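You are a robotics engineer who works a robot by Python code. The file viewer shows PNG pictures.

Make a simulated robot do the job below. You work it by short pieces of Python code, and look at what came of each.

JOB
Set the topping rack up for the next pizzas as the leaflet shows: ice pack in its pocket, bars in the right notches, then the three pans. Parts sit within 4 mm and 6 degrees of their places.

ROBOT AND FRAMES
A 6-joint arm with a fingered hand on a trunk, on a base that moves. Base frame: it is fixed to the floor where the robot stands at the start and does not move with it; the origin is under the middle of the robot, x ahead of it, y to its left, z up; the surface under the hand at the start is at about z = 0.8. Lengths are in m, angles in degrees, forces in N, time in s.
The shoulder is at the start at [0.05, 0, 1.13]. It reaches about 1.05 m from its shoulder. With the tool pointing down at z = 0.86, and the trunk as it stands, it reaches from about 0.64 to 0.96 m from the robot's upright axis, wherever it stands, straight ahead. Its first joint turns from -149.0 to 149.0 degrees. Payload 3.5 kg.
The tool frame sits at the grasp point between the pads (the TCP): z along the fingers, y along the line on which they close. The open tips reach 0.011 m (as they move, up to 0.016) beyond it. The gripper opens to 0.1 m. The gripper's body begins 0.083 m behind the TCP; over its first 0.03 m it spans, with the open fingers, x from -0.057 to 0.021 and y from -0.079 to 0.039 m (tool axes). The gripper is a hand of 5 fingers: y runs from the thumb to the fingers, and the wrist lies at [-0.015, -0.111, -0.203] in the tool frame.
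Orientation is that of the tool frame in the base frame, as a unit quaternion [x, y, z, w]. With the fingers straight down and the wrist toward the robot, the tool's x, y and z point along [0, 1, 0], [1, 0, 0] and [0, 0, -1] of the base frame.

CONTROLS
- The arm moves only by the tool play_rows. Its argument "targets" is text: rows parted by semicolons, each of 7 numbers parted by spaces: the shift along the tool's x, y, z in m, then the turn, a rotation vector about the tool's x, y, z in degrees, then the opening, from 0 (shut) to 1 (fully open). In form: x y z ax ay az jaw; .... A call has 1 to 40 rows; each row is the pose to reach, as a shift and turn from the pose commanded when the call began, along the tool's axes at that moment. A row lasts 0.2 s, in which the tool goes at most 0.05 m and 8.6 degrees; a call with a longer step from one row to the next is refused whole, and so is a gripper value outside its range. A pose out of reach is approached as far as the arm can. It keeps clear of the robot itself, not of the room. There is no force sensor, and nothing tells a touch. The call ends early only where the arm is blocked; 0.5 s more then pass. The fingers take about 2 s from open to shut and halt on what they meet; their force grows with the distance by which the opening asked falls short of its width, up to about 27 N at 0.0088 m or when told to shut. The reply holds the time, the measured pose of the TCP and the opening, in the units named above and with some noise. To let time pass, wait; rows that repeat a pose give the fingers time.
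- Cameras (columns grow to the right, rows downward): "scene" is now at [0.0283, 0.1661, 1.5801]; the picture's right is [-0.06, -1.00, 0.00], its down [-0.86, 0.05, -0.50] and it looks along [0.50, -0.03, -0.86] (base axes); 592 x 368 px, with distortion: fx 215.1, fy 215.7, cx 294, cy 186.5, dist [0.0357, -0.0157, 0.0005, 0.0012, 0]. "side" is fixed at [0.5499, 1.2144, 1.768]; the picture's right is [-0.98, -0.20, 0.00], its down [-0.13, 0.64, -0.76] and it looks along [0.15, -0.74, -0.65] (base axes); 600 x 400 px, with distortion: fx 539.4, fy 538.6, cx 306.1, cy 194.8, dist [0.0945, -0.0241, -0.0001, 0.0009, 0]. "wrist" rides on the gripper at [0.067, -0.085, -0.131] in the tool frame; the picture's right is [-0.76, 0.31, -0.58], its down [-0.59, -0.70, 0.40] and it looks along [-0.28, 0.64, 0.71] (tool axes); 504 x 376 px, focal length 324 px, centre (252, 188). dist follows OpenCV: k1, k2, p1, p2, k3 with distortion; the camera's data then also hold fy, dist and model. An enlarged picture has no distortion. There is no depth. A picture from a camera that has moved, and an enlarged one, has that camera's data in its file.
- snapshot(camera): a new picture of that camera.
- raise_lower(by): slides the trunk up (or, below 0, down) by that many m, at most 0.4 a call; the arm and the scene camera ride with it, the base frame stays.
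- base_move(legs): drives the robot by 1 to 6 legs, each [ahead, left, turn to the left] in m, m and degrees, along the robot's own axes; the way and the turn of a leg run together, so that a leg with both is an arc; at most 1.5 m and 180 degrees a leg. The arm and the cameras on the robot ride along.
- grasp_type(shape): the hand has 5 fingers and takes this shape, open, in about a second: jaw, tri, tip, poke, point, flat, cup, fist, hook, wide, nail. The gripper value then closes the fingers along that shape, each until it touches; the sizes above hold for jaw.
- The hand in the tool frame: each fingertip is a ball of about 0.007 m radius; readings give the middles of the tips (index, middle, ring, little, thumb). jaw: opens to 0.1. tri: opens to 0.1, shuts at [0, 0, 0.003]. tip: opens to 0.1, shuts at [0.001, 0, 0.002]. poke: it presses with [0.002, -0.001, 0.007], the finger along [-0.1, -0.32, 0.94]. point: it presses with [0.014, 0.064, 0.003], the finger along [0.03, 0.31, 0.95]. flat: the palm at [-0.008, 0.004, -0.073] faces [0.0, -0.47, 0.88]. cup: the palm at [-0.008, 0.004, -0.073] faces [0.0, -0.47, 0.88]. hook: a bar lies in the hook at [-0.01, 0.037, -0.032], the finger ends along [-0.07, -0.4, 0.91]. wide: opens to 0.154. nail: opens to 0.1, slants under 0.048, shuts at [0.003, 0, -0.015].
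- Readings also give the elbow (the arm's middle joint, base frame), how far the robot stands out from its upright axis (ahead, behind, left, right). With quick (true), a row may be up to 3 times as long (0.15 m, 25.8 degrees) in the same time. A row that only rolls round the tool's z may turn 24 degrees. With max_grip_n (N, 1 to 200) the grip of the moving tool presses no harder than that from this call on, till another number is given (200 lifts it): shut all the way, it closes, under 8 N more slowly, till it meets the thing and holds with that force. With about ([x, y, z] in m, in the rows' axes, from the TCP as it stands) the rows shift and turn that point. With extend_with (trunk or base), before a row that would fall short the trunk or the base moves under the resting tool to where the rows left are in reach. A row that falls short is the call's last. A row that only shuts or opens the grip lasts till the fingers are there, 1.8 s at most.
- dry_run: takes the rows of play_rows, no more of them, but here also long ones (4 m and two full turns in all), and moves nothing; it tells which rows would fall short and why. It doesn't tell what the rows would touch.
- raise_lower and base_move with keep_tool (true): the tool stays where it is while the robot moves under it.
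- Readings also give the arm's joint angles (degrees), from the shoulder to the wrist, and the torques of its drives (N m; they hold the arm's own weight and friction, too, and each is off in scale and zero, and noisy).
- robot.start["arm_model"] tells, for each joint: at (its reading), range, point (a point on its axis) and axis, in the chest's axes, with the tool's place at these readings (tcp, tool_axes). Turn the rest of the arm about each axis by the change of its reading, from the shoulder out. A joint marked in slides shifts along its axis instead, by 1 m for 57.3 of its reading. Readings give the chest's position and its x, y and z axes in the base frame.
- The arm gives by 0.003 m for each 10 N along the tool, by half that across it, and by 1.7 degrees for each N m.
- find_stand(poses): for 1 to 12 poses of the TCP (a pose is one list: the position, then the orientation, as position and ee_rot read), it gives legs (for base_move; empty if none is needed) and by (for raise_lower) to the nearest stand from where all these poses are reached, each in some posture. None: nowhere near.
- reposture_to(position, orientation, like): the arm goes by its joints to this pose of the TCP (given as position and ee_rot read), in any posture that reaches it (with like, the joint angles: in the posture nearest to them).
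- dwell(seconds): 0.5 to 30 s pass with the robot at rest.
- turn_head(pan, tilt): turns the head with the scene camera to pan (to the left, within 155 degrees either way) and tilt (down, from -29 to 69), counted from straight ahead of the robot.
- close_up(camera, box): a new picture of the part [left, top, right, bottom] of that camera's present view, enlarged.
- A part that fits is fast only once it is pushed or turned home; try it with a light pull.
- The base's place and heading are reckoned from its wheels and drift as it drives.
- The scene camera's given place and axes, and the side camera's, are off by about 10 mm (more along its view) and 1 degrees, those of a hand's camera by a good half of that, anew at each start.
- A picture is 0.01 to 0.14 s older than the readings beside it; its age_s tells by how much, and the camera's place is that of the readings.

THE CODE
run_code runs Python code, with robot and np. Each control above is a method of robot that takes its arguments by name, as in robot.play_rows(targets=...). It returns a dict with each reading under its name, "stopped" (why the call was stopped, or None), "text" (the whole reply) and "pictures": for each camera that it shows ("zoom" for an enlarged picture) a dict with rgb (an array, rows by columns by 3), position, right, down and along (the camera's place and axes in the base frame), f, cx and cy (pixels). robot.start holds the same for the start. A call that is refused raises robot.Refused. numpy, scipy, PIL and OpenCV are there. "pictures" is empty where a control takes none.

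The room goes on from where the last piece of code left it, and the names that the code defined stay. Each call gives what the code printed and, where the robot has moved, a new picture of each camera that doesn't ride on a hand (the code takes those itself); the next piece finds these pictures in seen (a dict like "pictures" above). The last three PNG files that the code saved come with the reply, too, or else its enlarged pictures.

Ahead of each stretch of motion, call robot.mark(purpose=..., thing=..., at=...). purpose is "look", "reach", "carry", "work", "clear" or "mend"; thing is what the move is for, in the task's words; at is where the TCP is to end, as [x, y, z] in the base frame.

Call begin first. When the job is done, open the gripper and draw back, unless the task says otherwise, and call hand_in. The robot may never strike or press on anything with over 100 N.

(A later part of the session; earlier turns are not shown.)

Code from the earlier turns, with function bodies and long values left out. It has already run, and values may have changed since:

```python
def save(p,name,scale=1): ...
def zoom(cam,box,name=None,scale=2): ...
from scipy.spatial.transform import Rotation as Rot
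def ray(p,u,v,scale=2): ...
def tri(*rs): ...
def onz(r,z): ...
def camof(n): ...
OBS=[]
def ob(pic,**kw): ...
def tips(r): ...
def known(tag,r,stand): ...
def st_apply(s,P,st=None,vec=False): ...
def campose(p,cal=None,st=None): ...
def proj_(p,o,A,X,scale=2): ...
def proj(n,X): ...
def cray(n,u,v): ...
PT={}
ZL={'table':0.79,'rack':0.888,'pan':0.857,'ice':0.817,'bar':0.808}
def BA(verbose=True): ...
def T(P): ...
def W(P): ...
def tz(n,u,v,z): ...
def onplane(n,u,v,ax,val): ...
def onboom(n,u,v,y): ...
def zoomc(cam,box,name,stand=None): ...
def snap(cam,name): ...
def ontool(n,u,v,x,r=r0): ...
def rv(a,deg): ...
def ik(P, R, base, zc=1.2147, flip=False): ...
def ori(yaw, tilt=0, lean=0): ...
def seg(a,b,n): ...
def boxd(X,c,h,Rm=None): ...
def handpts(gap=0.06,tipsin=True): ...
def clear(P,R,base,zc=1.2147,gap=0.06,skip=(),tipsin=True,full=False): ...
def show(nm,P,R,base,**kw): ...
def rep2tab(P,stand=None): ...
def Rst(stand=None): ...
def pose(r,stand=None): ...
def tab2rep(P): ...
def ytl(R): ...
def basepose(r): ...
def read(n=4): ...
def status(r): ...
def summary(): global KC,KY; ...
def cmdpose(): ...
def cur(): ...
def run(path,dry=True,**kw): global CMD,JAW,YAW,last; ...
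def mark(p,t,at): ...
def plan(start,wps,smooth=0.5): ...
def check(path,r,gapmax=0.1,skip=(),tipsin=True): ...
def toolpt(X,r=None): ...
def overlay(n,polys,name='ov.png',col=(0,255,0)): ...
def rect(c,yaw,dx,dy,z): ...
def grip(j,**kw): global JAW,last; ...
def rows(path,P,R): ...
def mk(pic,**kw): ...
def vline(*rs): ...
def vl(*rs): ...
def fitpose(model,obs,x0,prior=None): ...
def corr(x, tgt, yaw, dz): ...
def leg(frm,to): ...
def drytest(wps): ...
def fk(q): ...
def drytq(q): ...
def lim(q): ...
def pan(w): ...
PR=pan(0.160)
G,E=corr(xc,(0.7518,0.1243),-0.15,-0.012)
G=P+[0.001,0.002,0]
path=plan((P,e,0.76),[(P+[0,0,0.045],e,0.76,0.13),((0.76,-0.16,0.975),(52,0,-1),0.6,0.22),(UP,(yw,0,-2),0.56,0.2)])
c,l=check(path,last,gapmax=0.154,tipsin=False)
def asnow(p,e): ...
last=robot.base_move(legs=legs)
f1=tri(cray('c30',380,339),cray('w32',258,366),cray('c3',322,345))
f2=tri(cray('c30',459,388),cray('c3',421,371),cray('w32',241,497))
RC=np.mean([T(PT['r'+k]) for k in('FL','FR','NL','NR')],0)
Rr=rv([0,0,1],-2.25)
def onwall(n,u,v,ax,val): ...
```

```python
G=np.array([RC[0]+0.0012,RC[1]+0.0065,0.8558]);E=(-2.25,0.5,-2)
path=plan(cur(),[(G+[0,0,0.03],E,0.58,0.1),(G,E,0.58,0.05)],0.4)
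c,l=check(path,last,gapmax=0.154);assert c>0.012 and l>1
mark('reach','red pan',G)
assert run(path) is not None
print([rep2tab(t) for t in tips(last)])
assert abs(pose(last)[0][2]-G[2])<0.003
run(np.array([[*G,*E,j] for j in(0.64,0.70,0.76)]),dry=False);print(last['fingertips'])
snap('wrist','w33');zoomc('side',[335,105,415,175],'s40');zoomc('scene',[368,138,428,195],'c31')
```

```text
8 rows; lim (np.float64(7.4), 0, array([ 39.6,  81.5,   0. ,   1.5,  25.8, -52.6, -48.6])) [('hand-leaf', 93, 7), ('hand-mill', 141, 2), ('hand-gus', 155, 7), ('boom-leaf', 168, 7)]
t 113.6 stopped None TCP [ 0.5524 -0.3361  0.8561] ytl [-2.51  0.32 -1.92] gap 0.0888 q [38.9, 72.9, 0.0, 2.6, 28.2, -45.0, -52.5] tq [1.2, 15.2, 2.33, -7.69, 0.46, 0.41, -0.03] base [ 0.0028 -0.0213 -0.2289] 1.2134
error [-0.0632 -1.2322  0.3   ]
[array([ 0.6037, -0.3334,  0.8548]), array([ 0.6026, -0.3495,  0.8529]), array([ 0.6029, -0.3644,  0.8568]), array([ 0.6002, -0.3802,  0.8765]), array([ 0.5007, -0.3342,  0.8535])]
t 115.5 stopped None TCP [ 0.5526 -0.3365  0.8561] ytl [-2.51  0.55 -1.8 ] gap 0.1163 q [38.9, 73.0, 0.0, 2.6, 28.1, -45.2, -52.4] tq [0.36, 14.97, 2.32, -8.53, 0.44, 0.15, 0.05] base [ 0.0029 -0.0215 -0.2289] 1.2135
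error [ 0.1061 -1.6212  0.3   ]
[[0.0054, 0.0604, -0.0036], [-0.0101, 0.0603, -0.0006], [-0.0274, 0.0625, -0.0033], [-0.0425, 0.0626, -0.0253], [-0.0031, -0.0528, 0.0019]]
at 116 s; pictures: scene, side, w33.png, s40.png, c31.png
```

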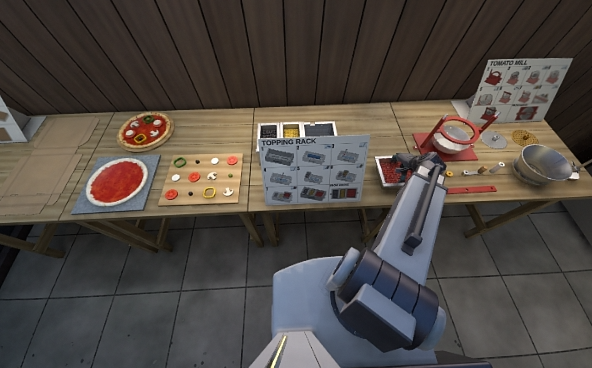

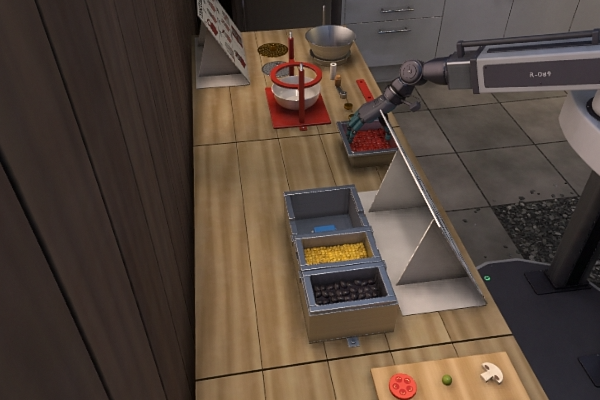

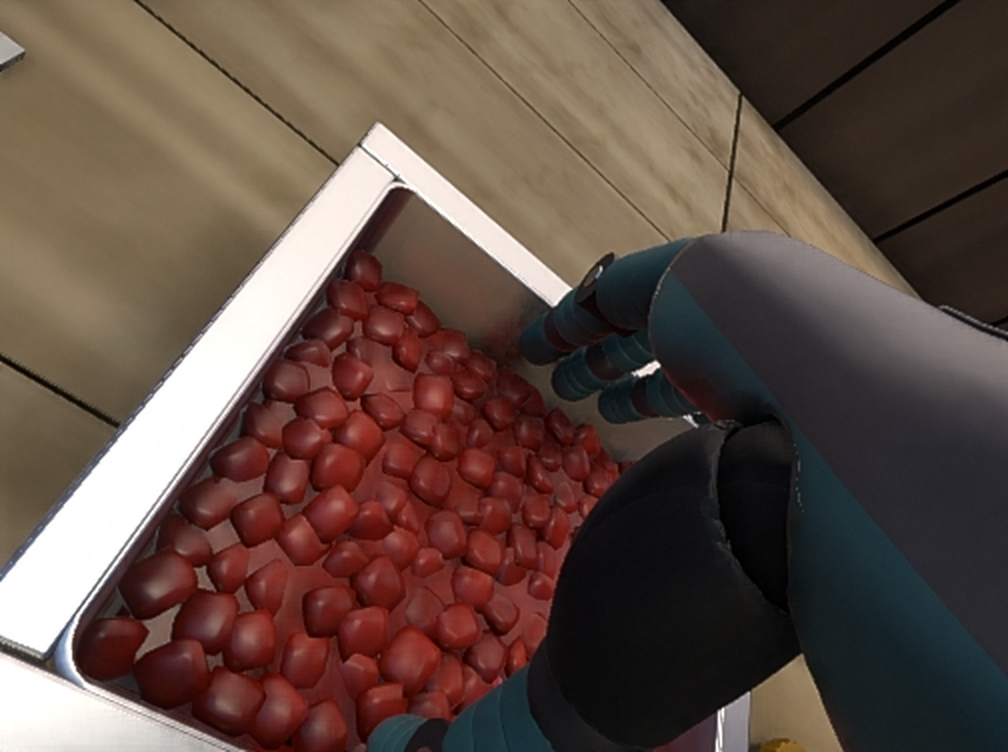

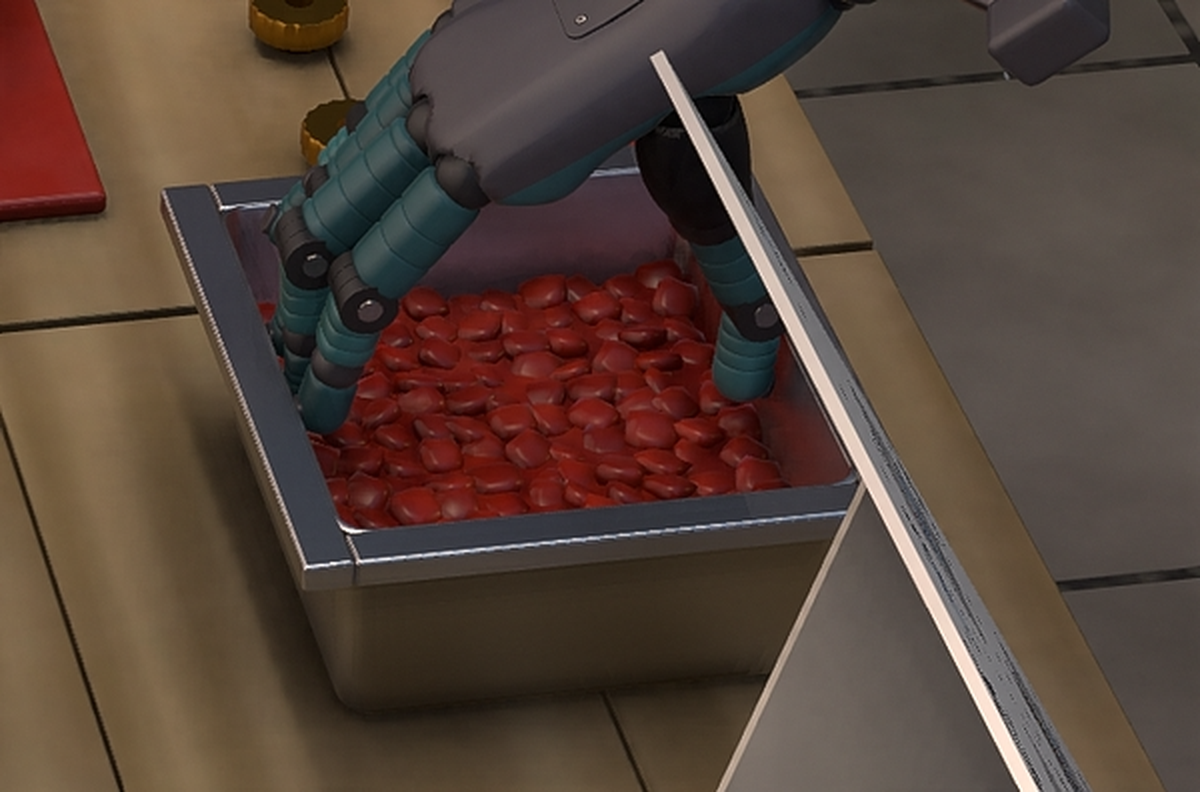

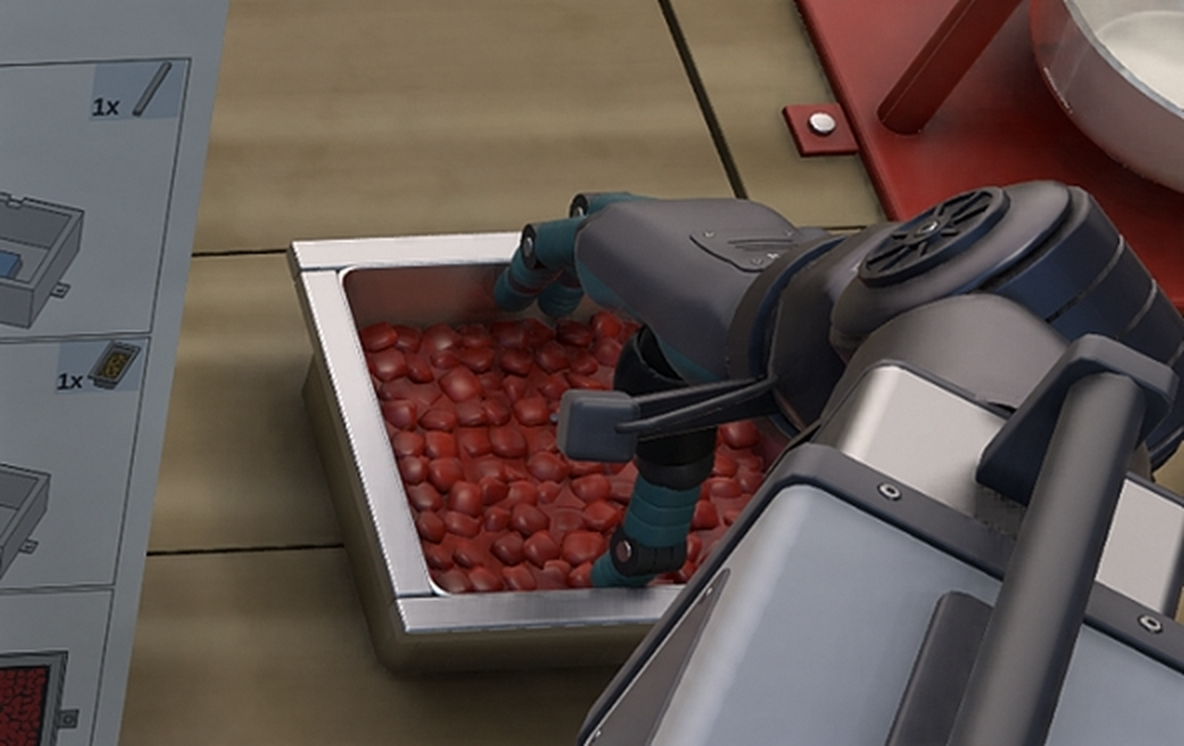

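```python
P,e,_=cur();r_before=last
mark('carry','red pan',[0.745,-0.01,0.894])
run(plan((P,e,0.76),[(P+[0,0,0.009],e,0.76,0.02)],0.4),dry=False);print(last['fingertips'])
snap('wrist','w34');zoomc('side',[335,105,415,175],'s41');zoomc('scene',[368,138,428,195],'c32')
```

```text
t 117.0 stopped None TCP [ 0.5539 -0.3353  0.8648] ytl [-2.42  0.16 -1.95] gap 0.1263 q [39.0, 73.8, 0.0, 2.5, 28.1, -45.7, -52.2] tq [1.14, 16.05, 2.26, -8.18, 0.55, 0.39, 0.05] base [ 0.003  -0.0214 -0.2289] 1.2134
error [ 1.4365 -0.4253  0.    ]
[[0.007, 0.059, -0.0034], [-0.0109, 0.0603, 0.0005], [-0.0274, 0.0633, -0.0031], [-0.0425, 0.0624, -0.0273], [-0.0017, -0.0561, 0.0022]]
at 117 s; pictures: scene, side, w34.png, s41.png, c32.png
```

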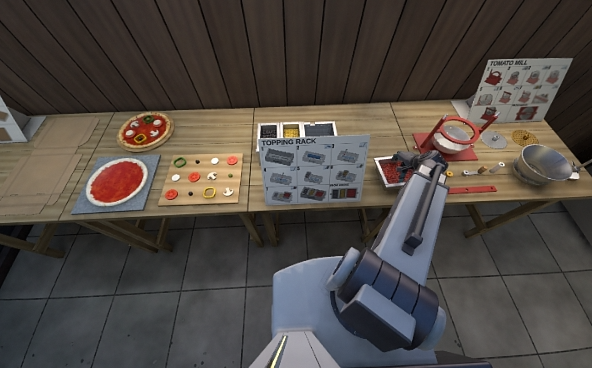

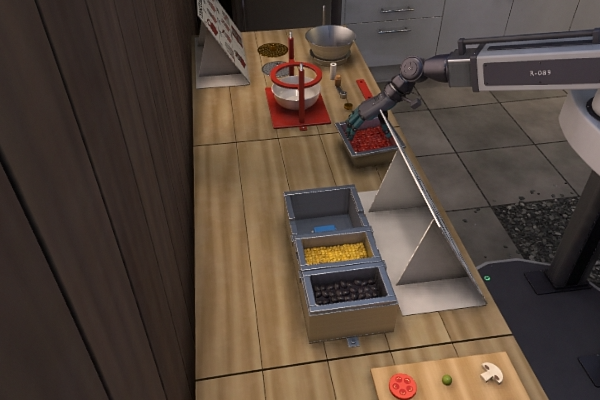

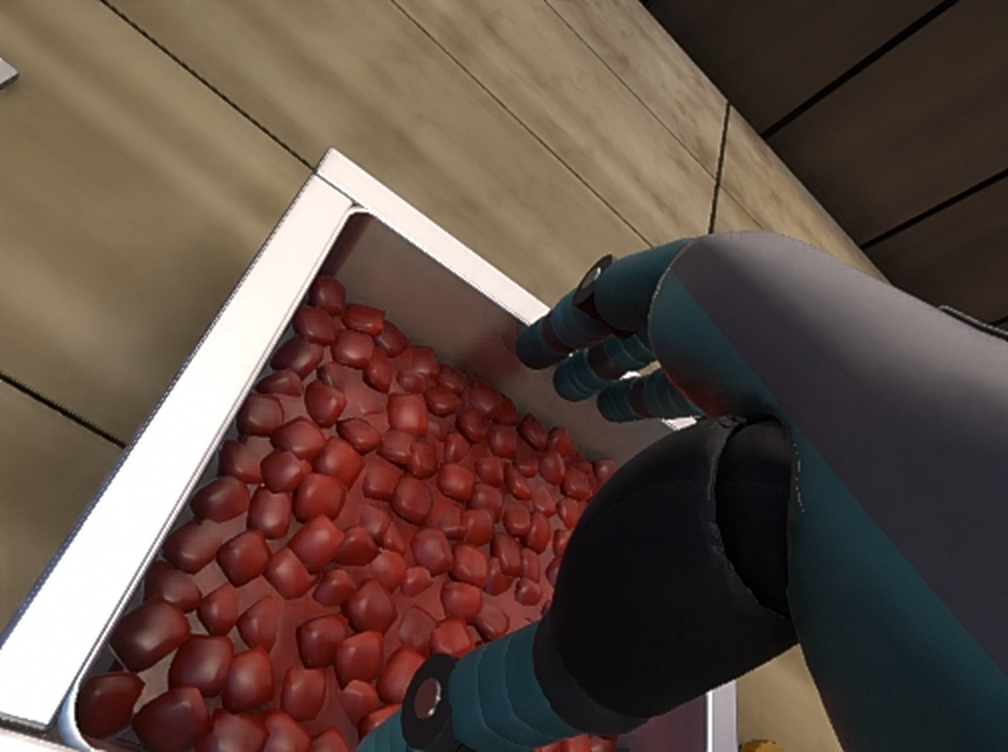

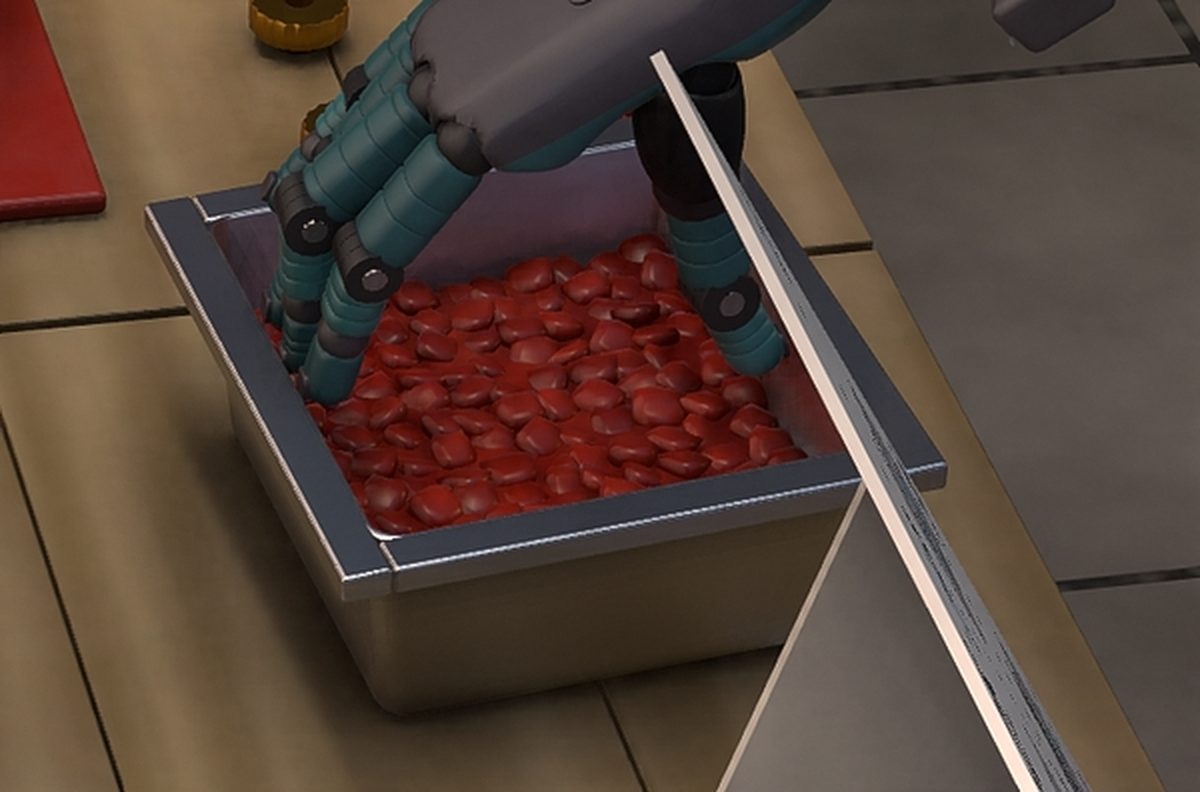

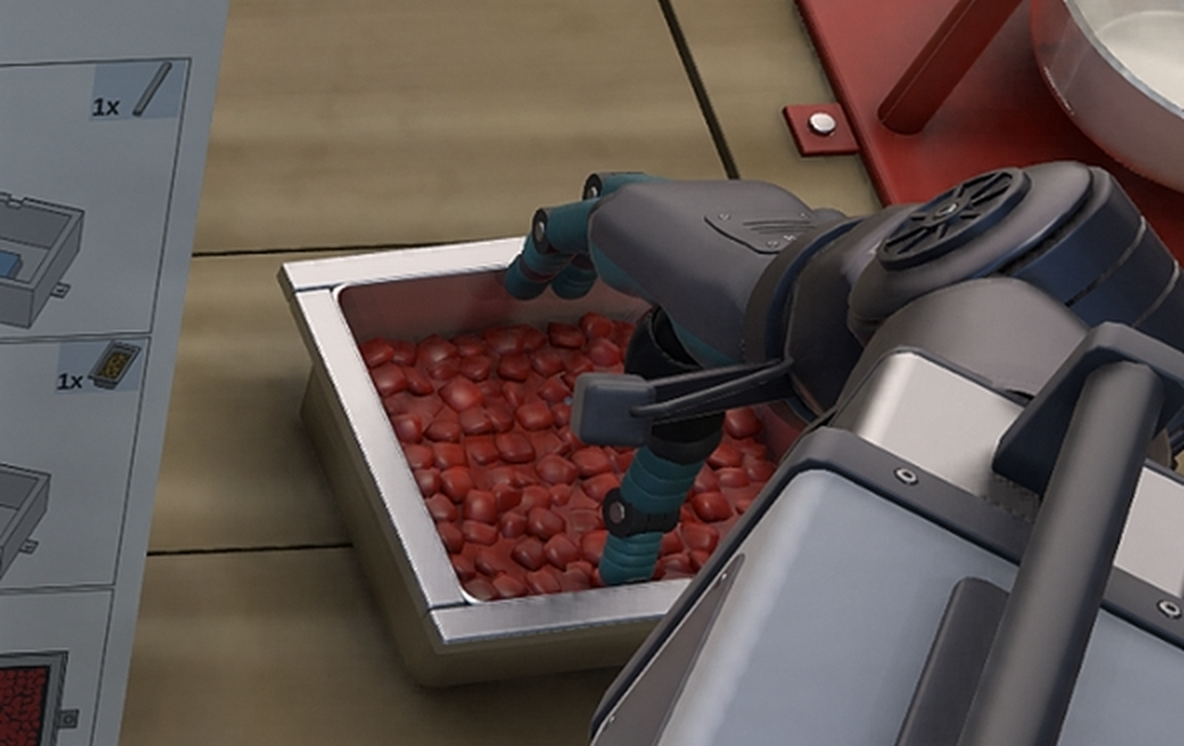

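```python
PR0={k:np.array([v[1] if False else (0.08 if k[0]=='F' else -0.08),0.0872*(1 if k[1]=='L' else -1),0]) for k,v in PR.items()}
x1=fitpose(PR0,mk('s40',FL=(304,570),FR=(162,189))+mk('c31',FL=(292,241),NL=(406,632))+mk('w33',FL=(377,121)),[0.55,-0.34,0.865,-2,0,0])
x2=fitpose(PR0,mk('s41',FL=(343,582),FR=(145,206),NL=(946,465))+mk('c32',FL=(281,264),NL=(443,644))+mk('w34',FL=(331,147)),[0.55,-0.34,0.865,-2,0,0])
Rm=Rot.from_euler('ZYX',x2[3:],degrees=True);print({k:x2[:3]+Rm.apply(v) for k,v in PR0.items()})
print([Rm.inv().apply(rep2tab(t)-x2[:3]) for t in tips(last)])
Rm=Rot.from_euler('ZYX',x1[3:],degrees=True);print([Rm.inv().apply(rep2tab(t)-x1[:3]) for t in tips(r_before)])
```

```text
pose [ 0.555  -0.3433  0.865  -0.3265 -0.1231  0.0161] sd [0.0003 0.0003 0.0006 0.1517 0.3437 0.235 ] res [-0.3 -1.3 -0.4 -0.   0.4 -0.4 -0.4 -0.3 -1.7  0.8]
pose [ 0.5539 -0.3439  0.8679  4.6066  2.5181 -0.136 ] sd [0.0003 0.0003 0.0004 0.1553 0.2464 0.2363] res [ 0.3 -0.3 -0.4  0.   0.6  0.6  0.2 -0.6  0.1 -0.8 -0.5  0.6]
{'FL': array([ 0.6265, -0.2506,  0.8642]), 'FR': array([ 0.6406, -0.4244,  0.8646]), 'NL': array([ 0.4672, -0.2634,  0.8712]), 'NR': array([ 0.4812, -0.4373,  0.8716])}
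[array([0.0601, 0.0085, 0.0026]), array([ 0.0593, -0.0096, -0.0008]), array([ 0.0601, -0.0262,  0.0033]), array([ 0.0564, -0.0403,  0.0279]), array([-0.0549,  0.0138, -0.0075])]
[array([ 0.0581,  0.01  , -0.0062]), array([ 0.0574, -0.0056, -0.0087]), array([ 0.059 , -0.0229, -0.0055]), array([ 0.0588, -0.0373,  0.017 ]), array([-0.0554,  0.0057, -0.0101])]
at 117 s; pictures: none, as the robot has not moved
```

```python
P,e,_=cur()
mark('mend','red pan',P+[0,0,-0.006])
run(np.array([[*(P+[0,0,dz]),*e,j] for dz,j in((-0.002,0.76),(-0.005,0.76),(-0.0065,0.72),(-0.0065,0.66),(-0.0065,0.58))]),dry=False)
P,e,_=cur()
H=np.array([0.628,-0.331,0.915]);E=(4.0,48,0)
path=plan((P,e,0.58),[(P+[0.003,0,0.04],e+[0,4,0],0.5,0.12),(H,E,0.41,0.12)])
c,l=check(path,last,gapmax=0.154);assert c>0.012 and l>1
low=[min((k[:3]+ori(*k[3:6])@[0,s*(k[6]*0.077+0.007),0.004])[2] for s in(1,-1))-0.007 for k in path];print(np.round(low,3),np.round([(k[:3]+ori(*k[3:6])@[0,(k[6]*0.077+0.007),0.004])[0] for k in path],3))
mark('mend','red pan',[0.622,-0.331,0.849])
assert run(path) is not None
print(last['fingertips'])
snap('wrist','w35');zoomc('side',[305,70,415,175],'s42');zoomc('scene',[368,128,438,195],'c33')
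```

```text
t 124.2 stopped None TCP [ 0.5522 -0.3345  0.8581] ytl [-2.41  0.58 -1.96] gap 0.0992 q [38.9, 73.3, 0.0, 2.6, 27.9, -45.4, -52.3] tq [0.94, 15.52, 2.4, -7.19, 0.43, 0.46, 0.03] base [ 0.0028 -0.0213 -0.2289] 1.2134
error [-0.2949  0.3635 -0.2   ]
10 rows; lim (np.float64(12.6), 0, array([ 38.7,  73.9,   0. ,   2.5,  27.1, -46.1, -51.5])) [('hand-leaf', 70, 5), ('boom-leaf', 84, 9), ('hand-post', 134, 8), ('hand-mill', 139, 4)]
[0.851 0.864 0.876 0.881 0.879 0.877 0.876 0.876 0.877 0.877] [0.604 0.603 0.605 0.611 0.62  0.629 0.637 0.645 0.649 0.651]
t 126.7 stopped None TCP [ 0.6298 -0.3315  0.9165] ytl [ 3.75 48.01  0.15] gap 0.0672 q [25.9, 83.7, 0.0, 14.4, -5.4, -93.4, -29.8] tq [1.08, 20.97, 2.34, -2.3, -0.02, -0.23, -0.02] base [ 0.0031 -0.0209 -0.2289] 1.2143
error [ 1.8399 -0.5204  1.5   ]
[[0.0054, 0.0387, 0.0037], [-0.0104, 0.0385, 0.0036], [-0.0283, 0.0391, 0.0], [-0.0432, 0.041, -0.0146], [0.0002, -0.0403, 0.0028]]
at 127 s; pictures: scene, side, w35.png, s42.png, c33.png
```

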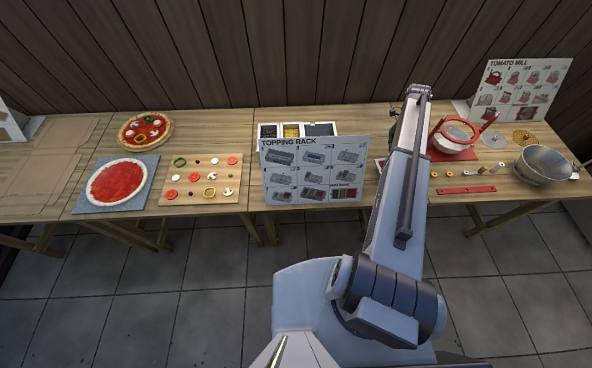

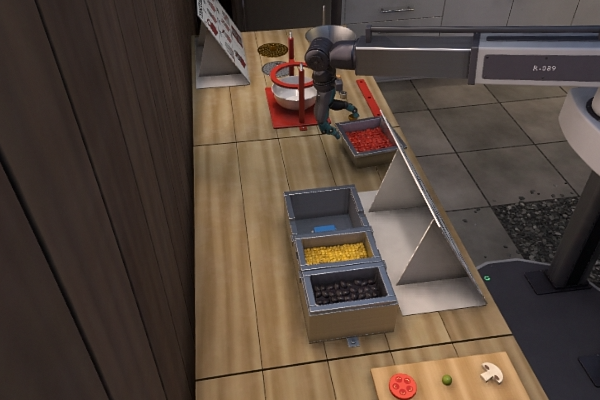

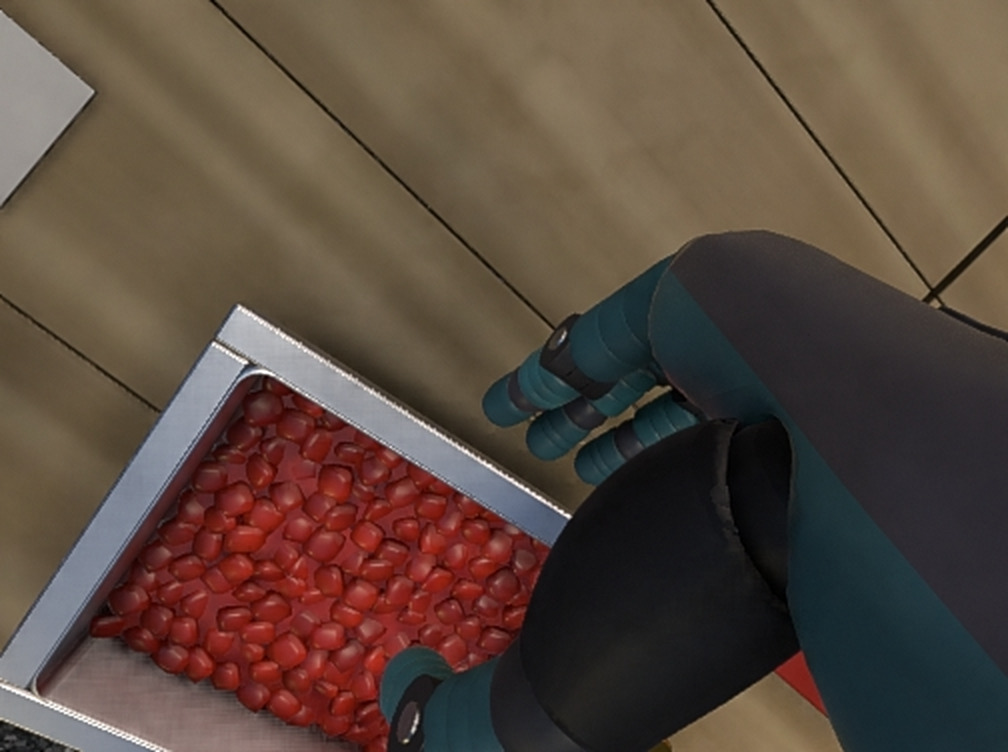

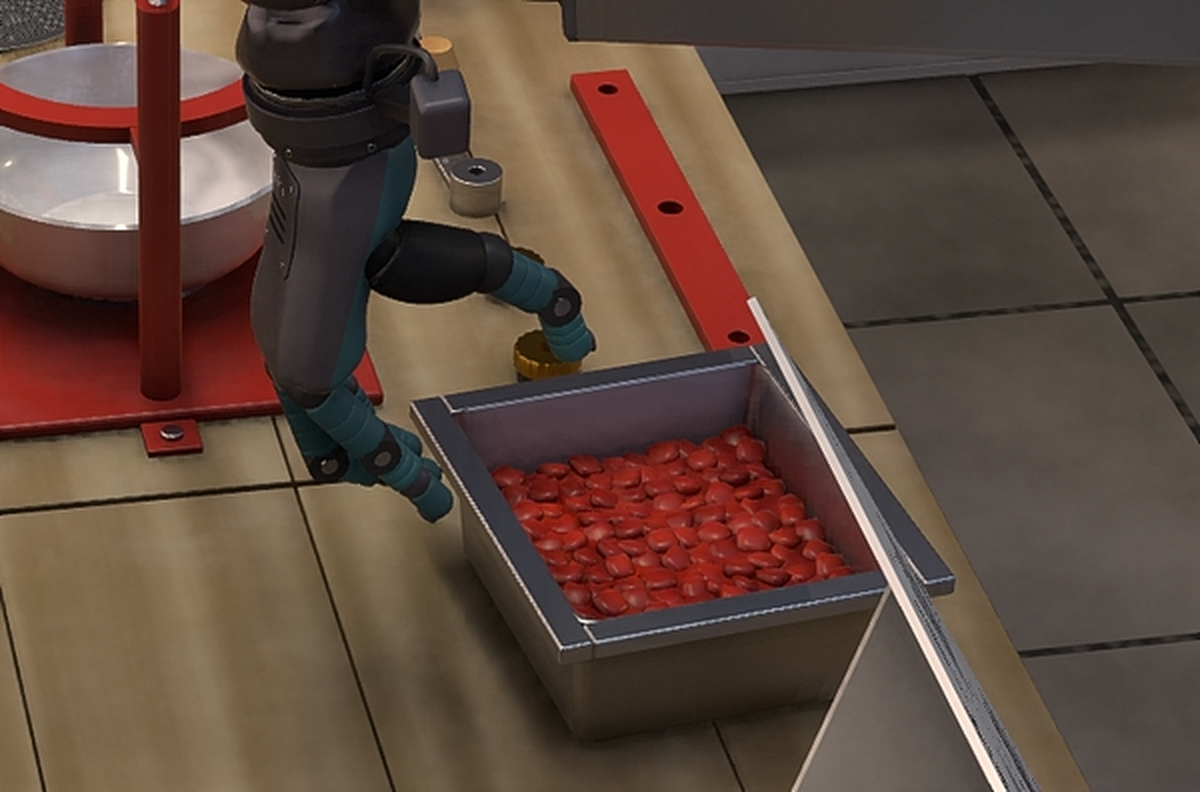

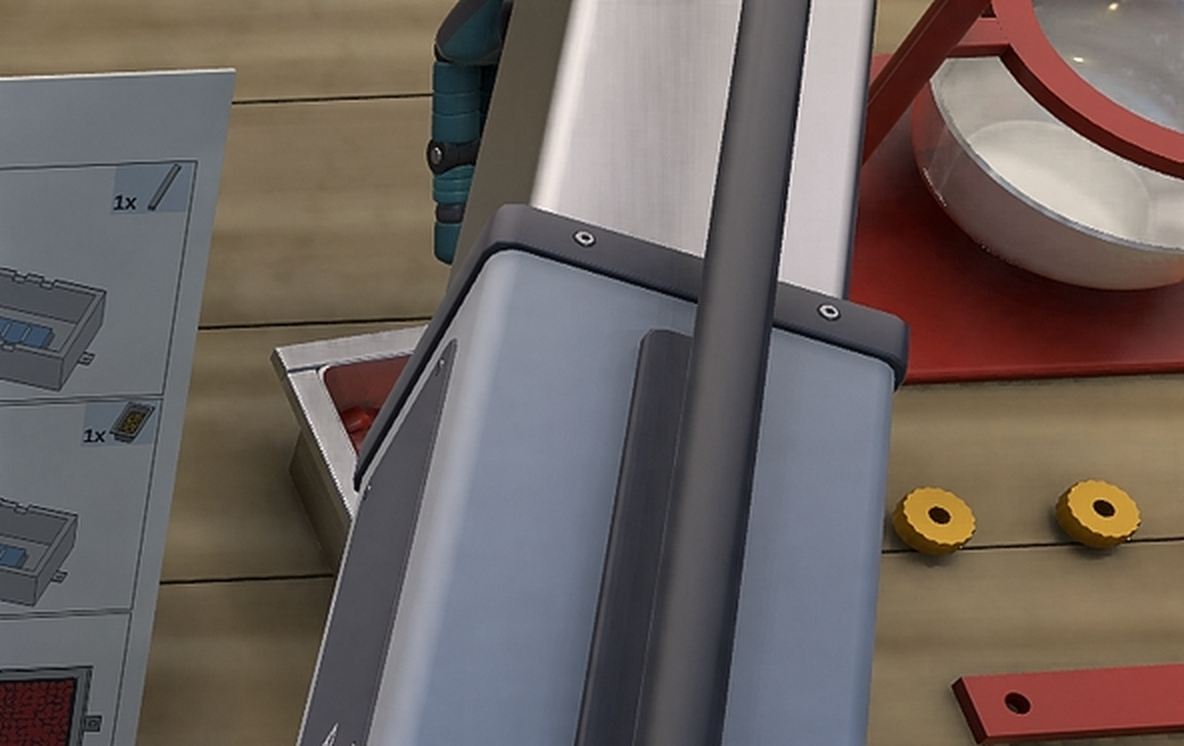

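```python
xr=fitpose(PR0,mk('s42',FL=(560,651),FR=(412,402),NL=(954,577))+mk('c33',FL=(273,349))+mk('w35',FL=(238,304)),[0.55,-0.34,0.865,5,0,0])
# finger joints with the hand nearly shut (picture of the first bar's grip)
def ontoolT(n,u,v,x,P,R):
    o,d=cray(n,u,v);o=R.T@(T(o)-P);d=R.T@T(d);return o+d*(x-o[0])/d[0]
Pb,Rb_=np.array([1.0123,0.1274,0.8153]),ori(1.5,-3.94,-10.89)
for nm,uv,x in[('idx PIP',(411,414),.019),('idx tip',(437,464),.0095),('mid PIP',(325,366),0.0),('th IP',(620,397),.009),('th tip',(567,415),0)]: print(nm,ontoolT('s16',*uv,x,Pb,Rb_))
P,R=pose(last)
for nm,uv,x in[('idx PIP',(383,459),.016),('idx tip',(434,503),.0055),('mid PIP',(330,466),-0.002),('th IP',(563,306),.009),('th tip',(573,342),0),('th MP',(492,262),0)]: print(nm,ontoolT('s42',*uv,x,P,R))
Rr=rv([0,0,1],xr[3]);RC=xr[:3]
print('outer wall, left side',onwall('s42',463,560,1,-0.06),onwall('s42',583,740,2,-0.064))
```

```text
pose [ 0.5506 -0.3456  0.8653  6.4107  0.9972 -0.4094] sd [0.0003 0.0004 0.0006 0.2319 0.3477 0.2982] res [-0.8  0.9 -0.4 -0.   0.7  0.1  1.6 -0.3 -0.7 -0.1]
idx PIP [ 0.019   0.019  -0.0388]
idx tip [0.0095 0.013  0.0036]
mid PIP [ 0.      0.0375 -0.0324]
th IP [ 0.009  -0.0309 -0.0176]
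th tip [ 0.     -0.0191  0.0042]
idx PIP [ 0.016   0.0331 -0.0337]
idx tip [0.0055 0.0398 0.0047]
mid PIP [-0.002   0.0528 -0.0369]
th IP [ 0.009  -0.0523 -0.0171]
th tip [ 0.     -0.0411  0.0038]
th MP [ 0.     -0.0478 -0.0475]
outer wall, left side [ 0.0645 -0.06   -0.0632] [ 0.0584  0.0657 -0.064 ]
at 127 s; pictures: none, as the robot has not moved
```

```python
xr=fitpose(PR0,mk('s42',FL=(560,651),FR=(412,402),NL=(954,577))+mk('c33',FL=(273,349))+mk('w35',FL=(238,304)),[0.55,-0.34,0.8653,6,0,0],prior=np.array([1,1,0.0003,99,0.05,0.05]))
Rr=rv([0,0,1],xr[3]);RC=xr[:3]
G=RC+Rr@[0.0695,0.005,0];G[2]=0.8502;E=(xr[3],42,0)
path=plan(cur(),[(G+Rr@[0.003,0,0.022],E,0.40,0.08),(G,E,0.34,0.05)],0.4)
c,l=check(path,last,gapmax=0.154);assert c>0.012 and l>1
mark('reach','red pan',G)
assert run(path) is not None
print([Rr.T@(rep2tab(t)-RC) for t in tips(last)])
snap('wrist','w36');zoomc('side',[315,105,405,175],'s43')
```

```text
pose [ 0.5508 -0.3456  0.865   6.6008  0.0265 -0.0127] sd [0.0003 0.0004 0.0002 0.1979 0.0493 0.0492] res [-0.4 -1.1 -1.  -0.2  0.4  1.4  2.  -1.8 -2.1  0.1  0.  -0.  -1.1  0.   0.5 -0.3]
7 rows; lim (np.float64(18.5), 0, array([ 26. ,  83.3,   0. ,  14.2,  -5.3, -92.3, -30.2])) [('boom-leaf', 78, 6), ('hand-leaf', 82, 3), ('hand-post', 135, 0), ('hand-mill', 140, 6)]
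t 128.6 stopped None TCP [ 0.6197 -0.3346  0.8498] ytl [ 6.25 42.1  -0.11] gap 0.053 q [27.1, 78.8, 0.0, 13.4, -3.0, -83.2, -33.1] tq [1.02, 20.65, 2.18, -5.0, -0.04, -0.12, 0.0] base [ 0.0031 -0.0209 -0.2289] 1.2143
error [ 0.4253 -2.0104 -0.4   ]
[array([ 0.0916,  0.0087, -0.0394]), array([ 0.0911, -0.0082, -0.0406]), array([ 0.0952, -0.0243, -0.0379]), array([ 0.1041, -0.0405, -0.0291]), array([0.0441, 0.0032, 0.0041])]
at 129 s; pictures: scene, side, w36.png, s43.png
```

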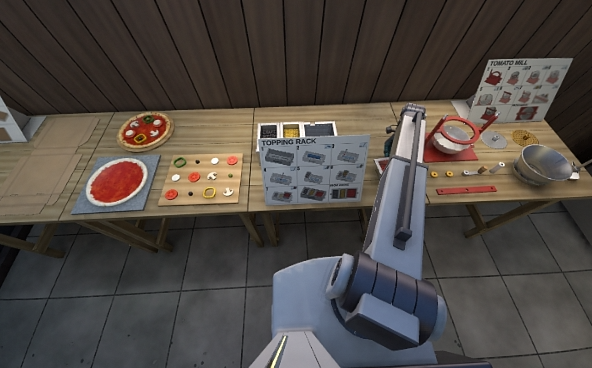

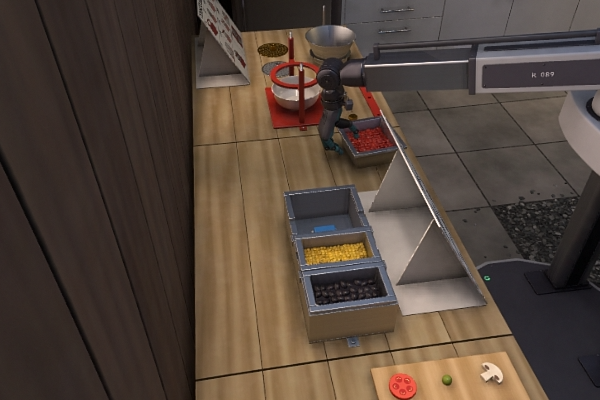

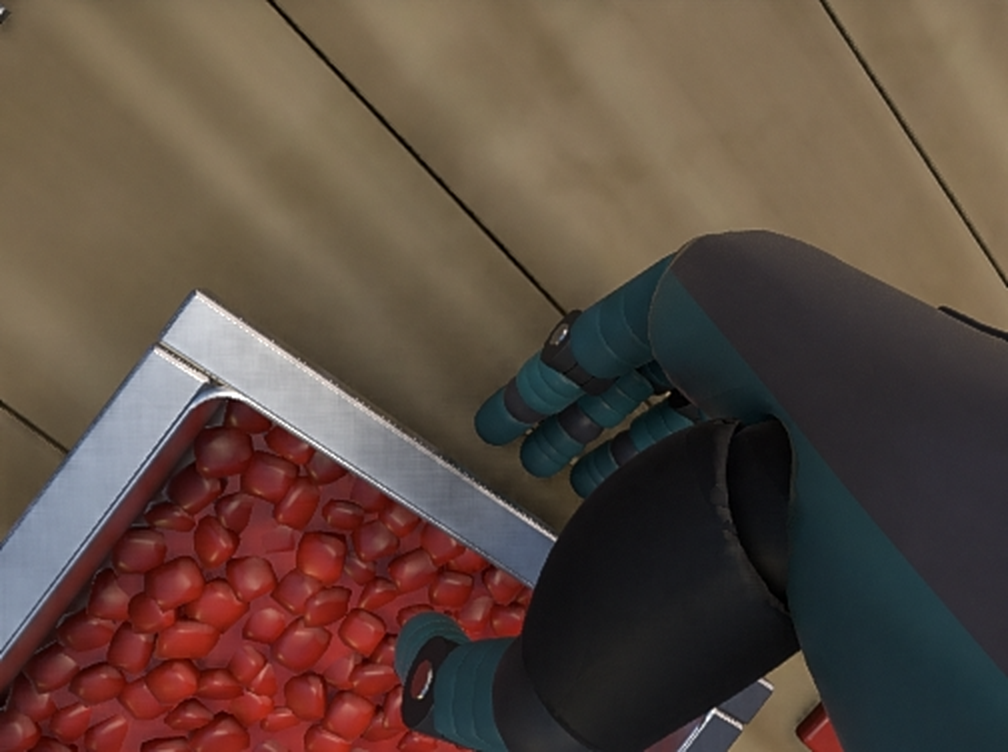

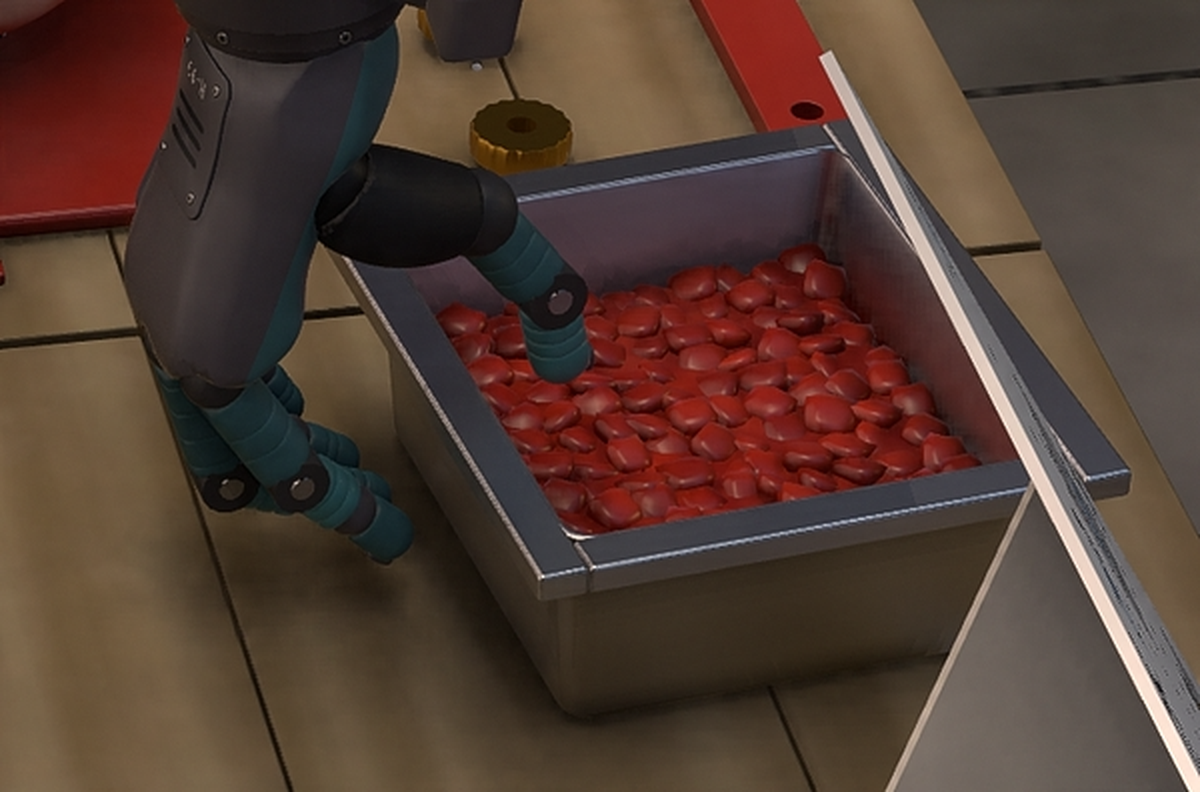

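```python
grip(0)
print([Rr.T@(rep2tab(t)-RC) for t in tips(last)])
snap('wrist','w37');zoomc('side',[315,105,405,175],'s44')
```

```text
t 131.1 stopped None TCP [ 0.6195 -0.3348  0.8502] ytl [ 6.32 42.03 -0.02] gap 0.0088 q [27.1, 78.8, 0.0, 13.4, -2.9, -83.0, -33.3] tq [1.02, 19.92, 2.29, -4.6, 0.0, -0.37, 0.11] base [ 0.0028 -0.0209 -0.2289] 1.2143
[[0.0064, 0.0064, 0.0024], [-0.0102, 0.0064, 0.0037], [-0.0276, 0.0055, -0.0009], [-0.0426, 0.0092, -0.0115], [0.001, -0.011, 0.0012]]
[array([ 0.0727,  0.0092, -0.0208]), array([ 0.0717, -0.0074, -0.0218]), array([ 0.0741, -0.0248, -0.0178]), array([ 0.0838, -0.0398, -0.0124]), array([ 0.0605,  0.0039, -0.0083])]
at 131 s; pictures: scene, side, w37.png, s44.png
```

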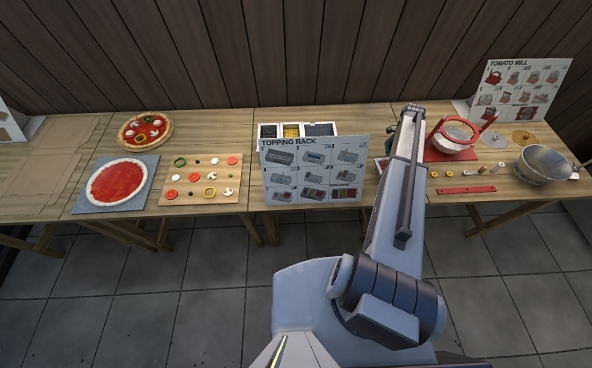

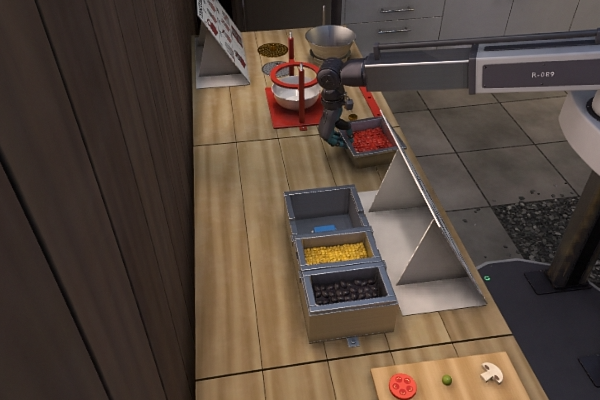

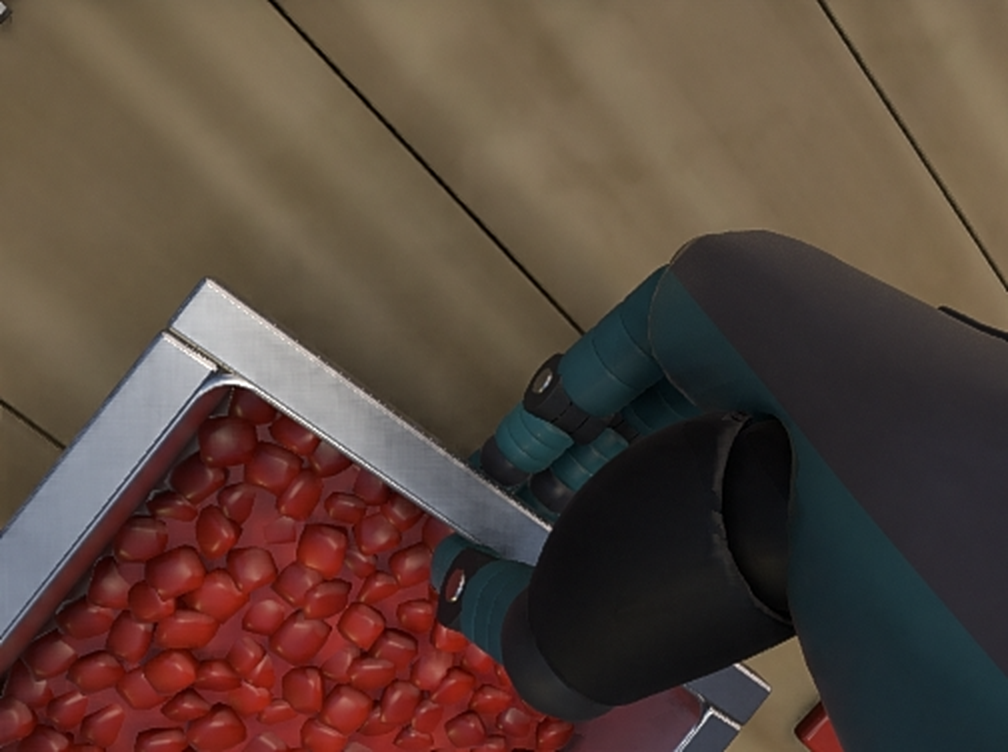

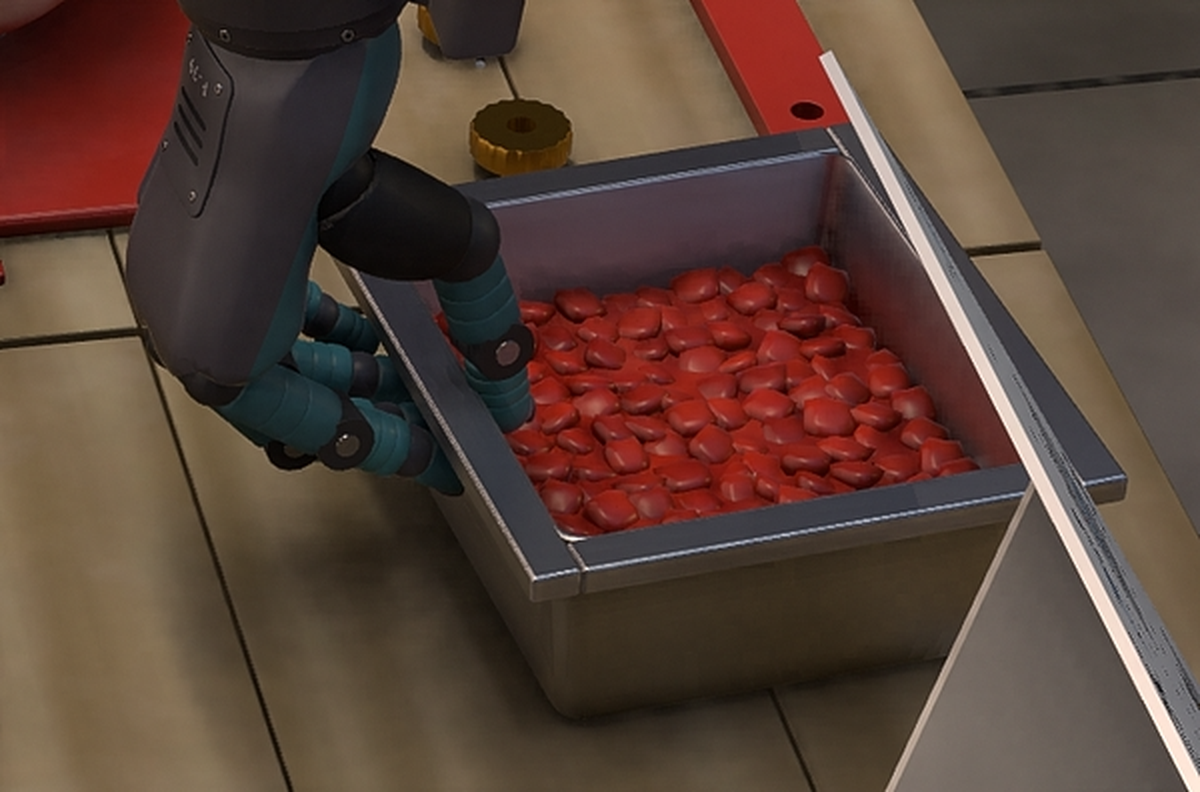

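```python
P,e,_=cur()
mark('carry','red pan',[0.747,-0.08,0.908])
run(plan((P,e,0),[(P+[0,0,0.025],e,0,0.03)],0.4),dry=False);print(last['fingertips'])
snap('wrist','w38');zoomc('side',[315,100,405,175],'s45');zoomc('scene',[368,128,438,195],'c34')
```

```text
t 132.7 stopped None TCP [ 0.6196 -0.3314  0.8741] ytl [ 6.31 42.17  0.02] gap 0.007 q [27.0, 80.7, 0.0, 13.0, -2.8, -84.9, -33.2] tq [1.04, 22.4, 2.28, -4.07, -0.28, -0.79, -0.02] base [ 0.0033 -0.021  -0.2289] 1.2143
error [ 0.3143  1.2573 -1.1   ]
[[0.0068, 0.0074, 0.0014], [-0.009, 0.0061, 0.0038], [-0.0271, 0.0037, -0.0014], [-0.0418, 0.0081, -0.0121], [0.0017, -0.0089, 0.0014]]
at 133 s; pictures: scene, side, w38.png, s45.png, c34.png
```

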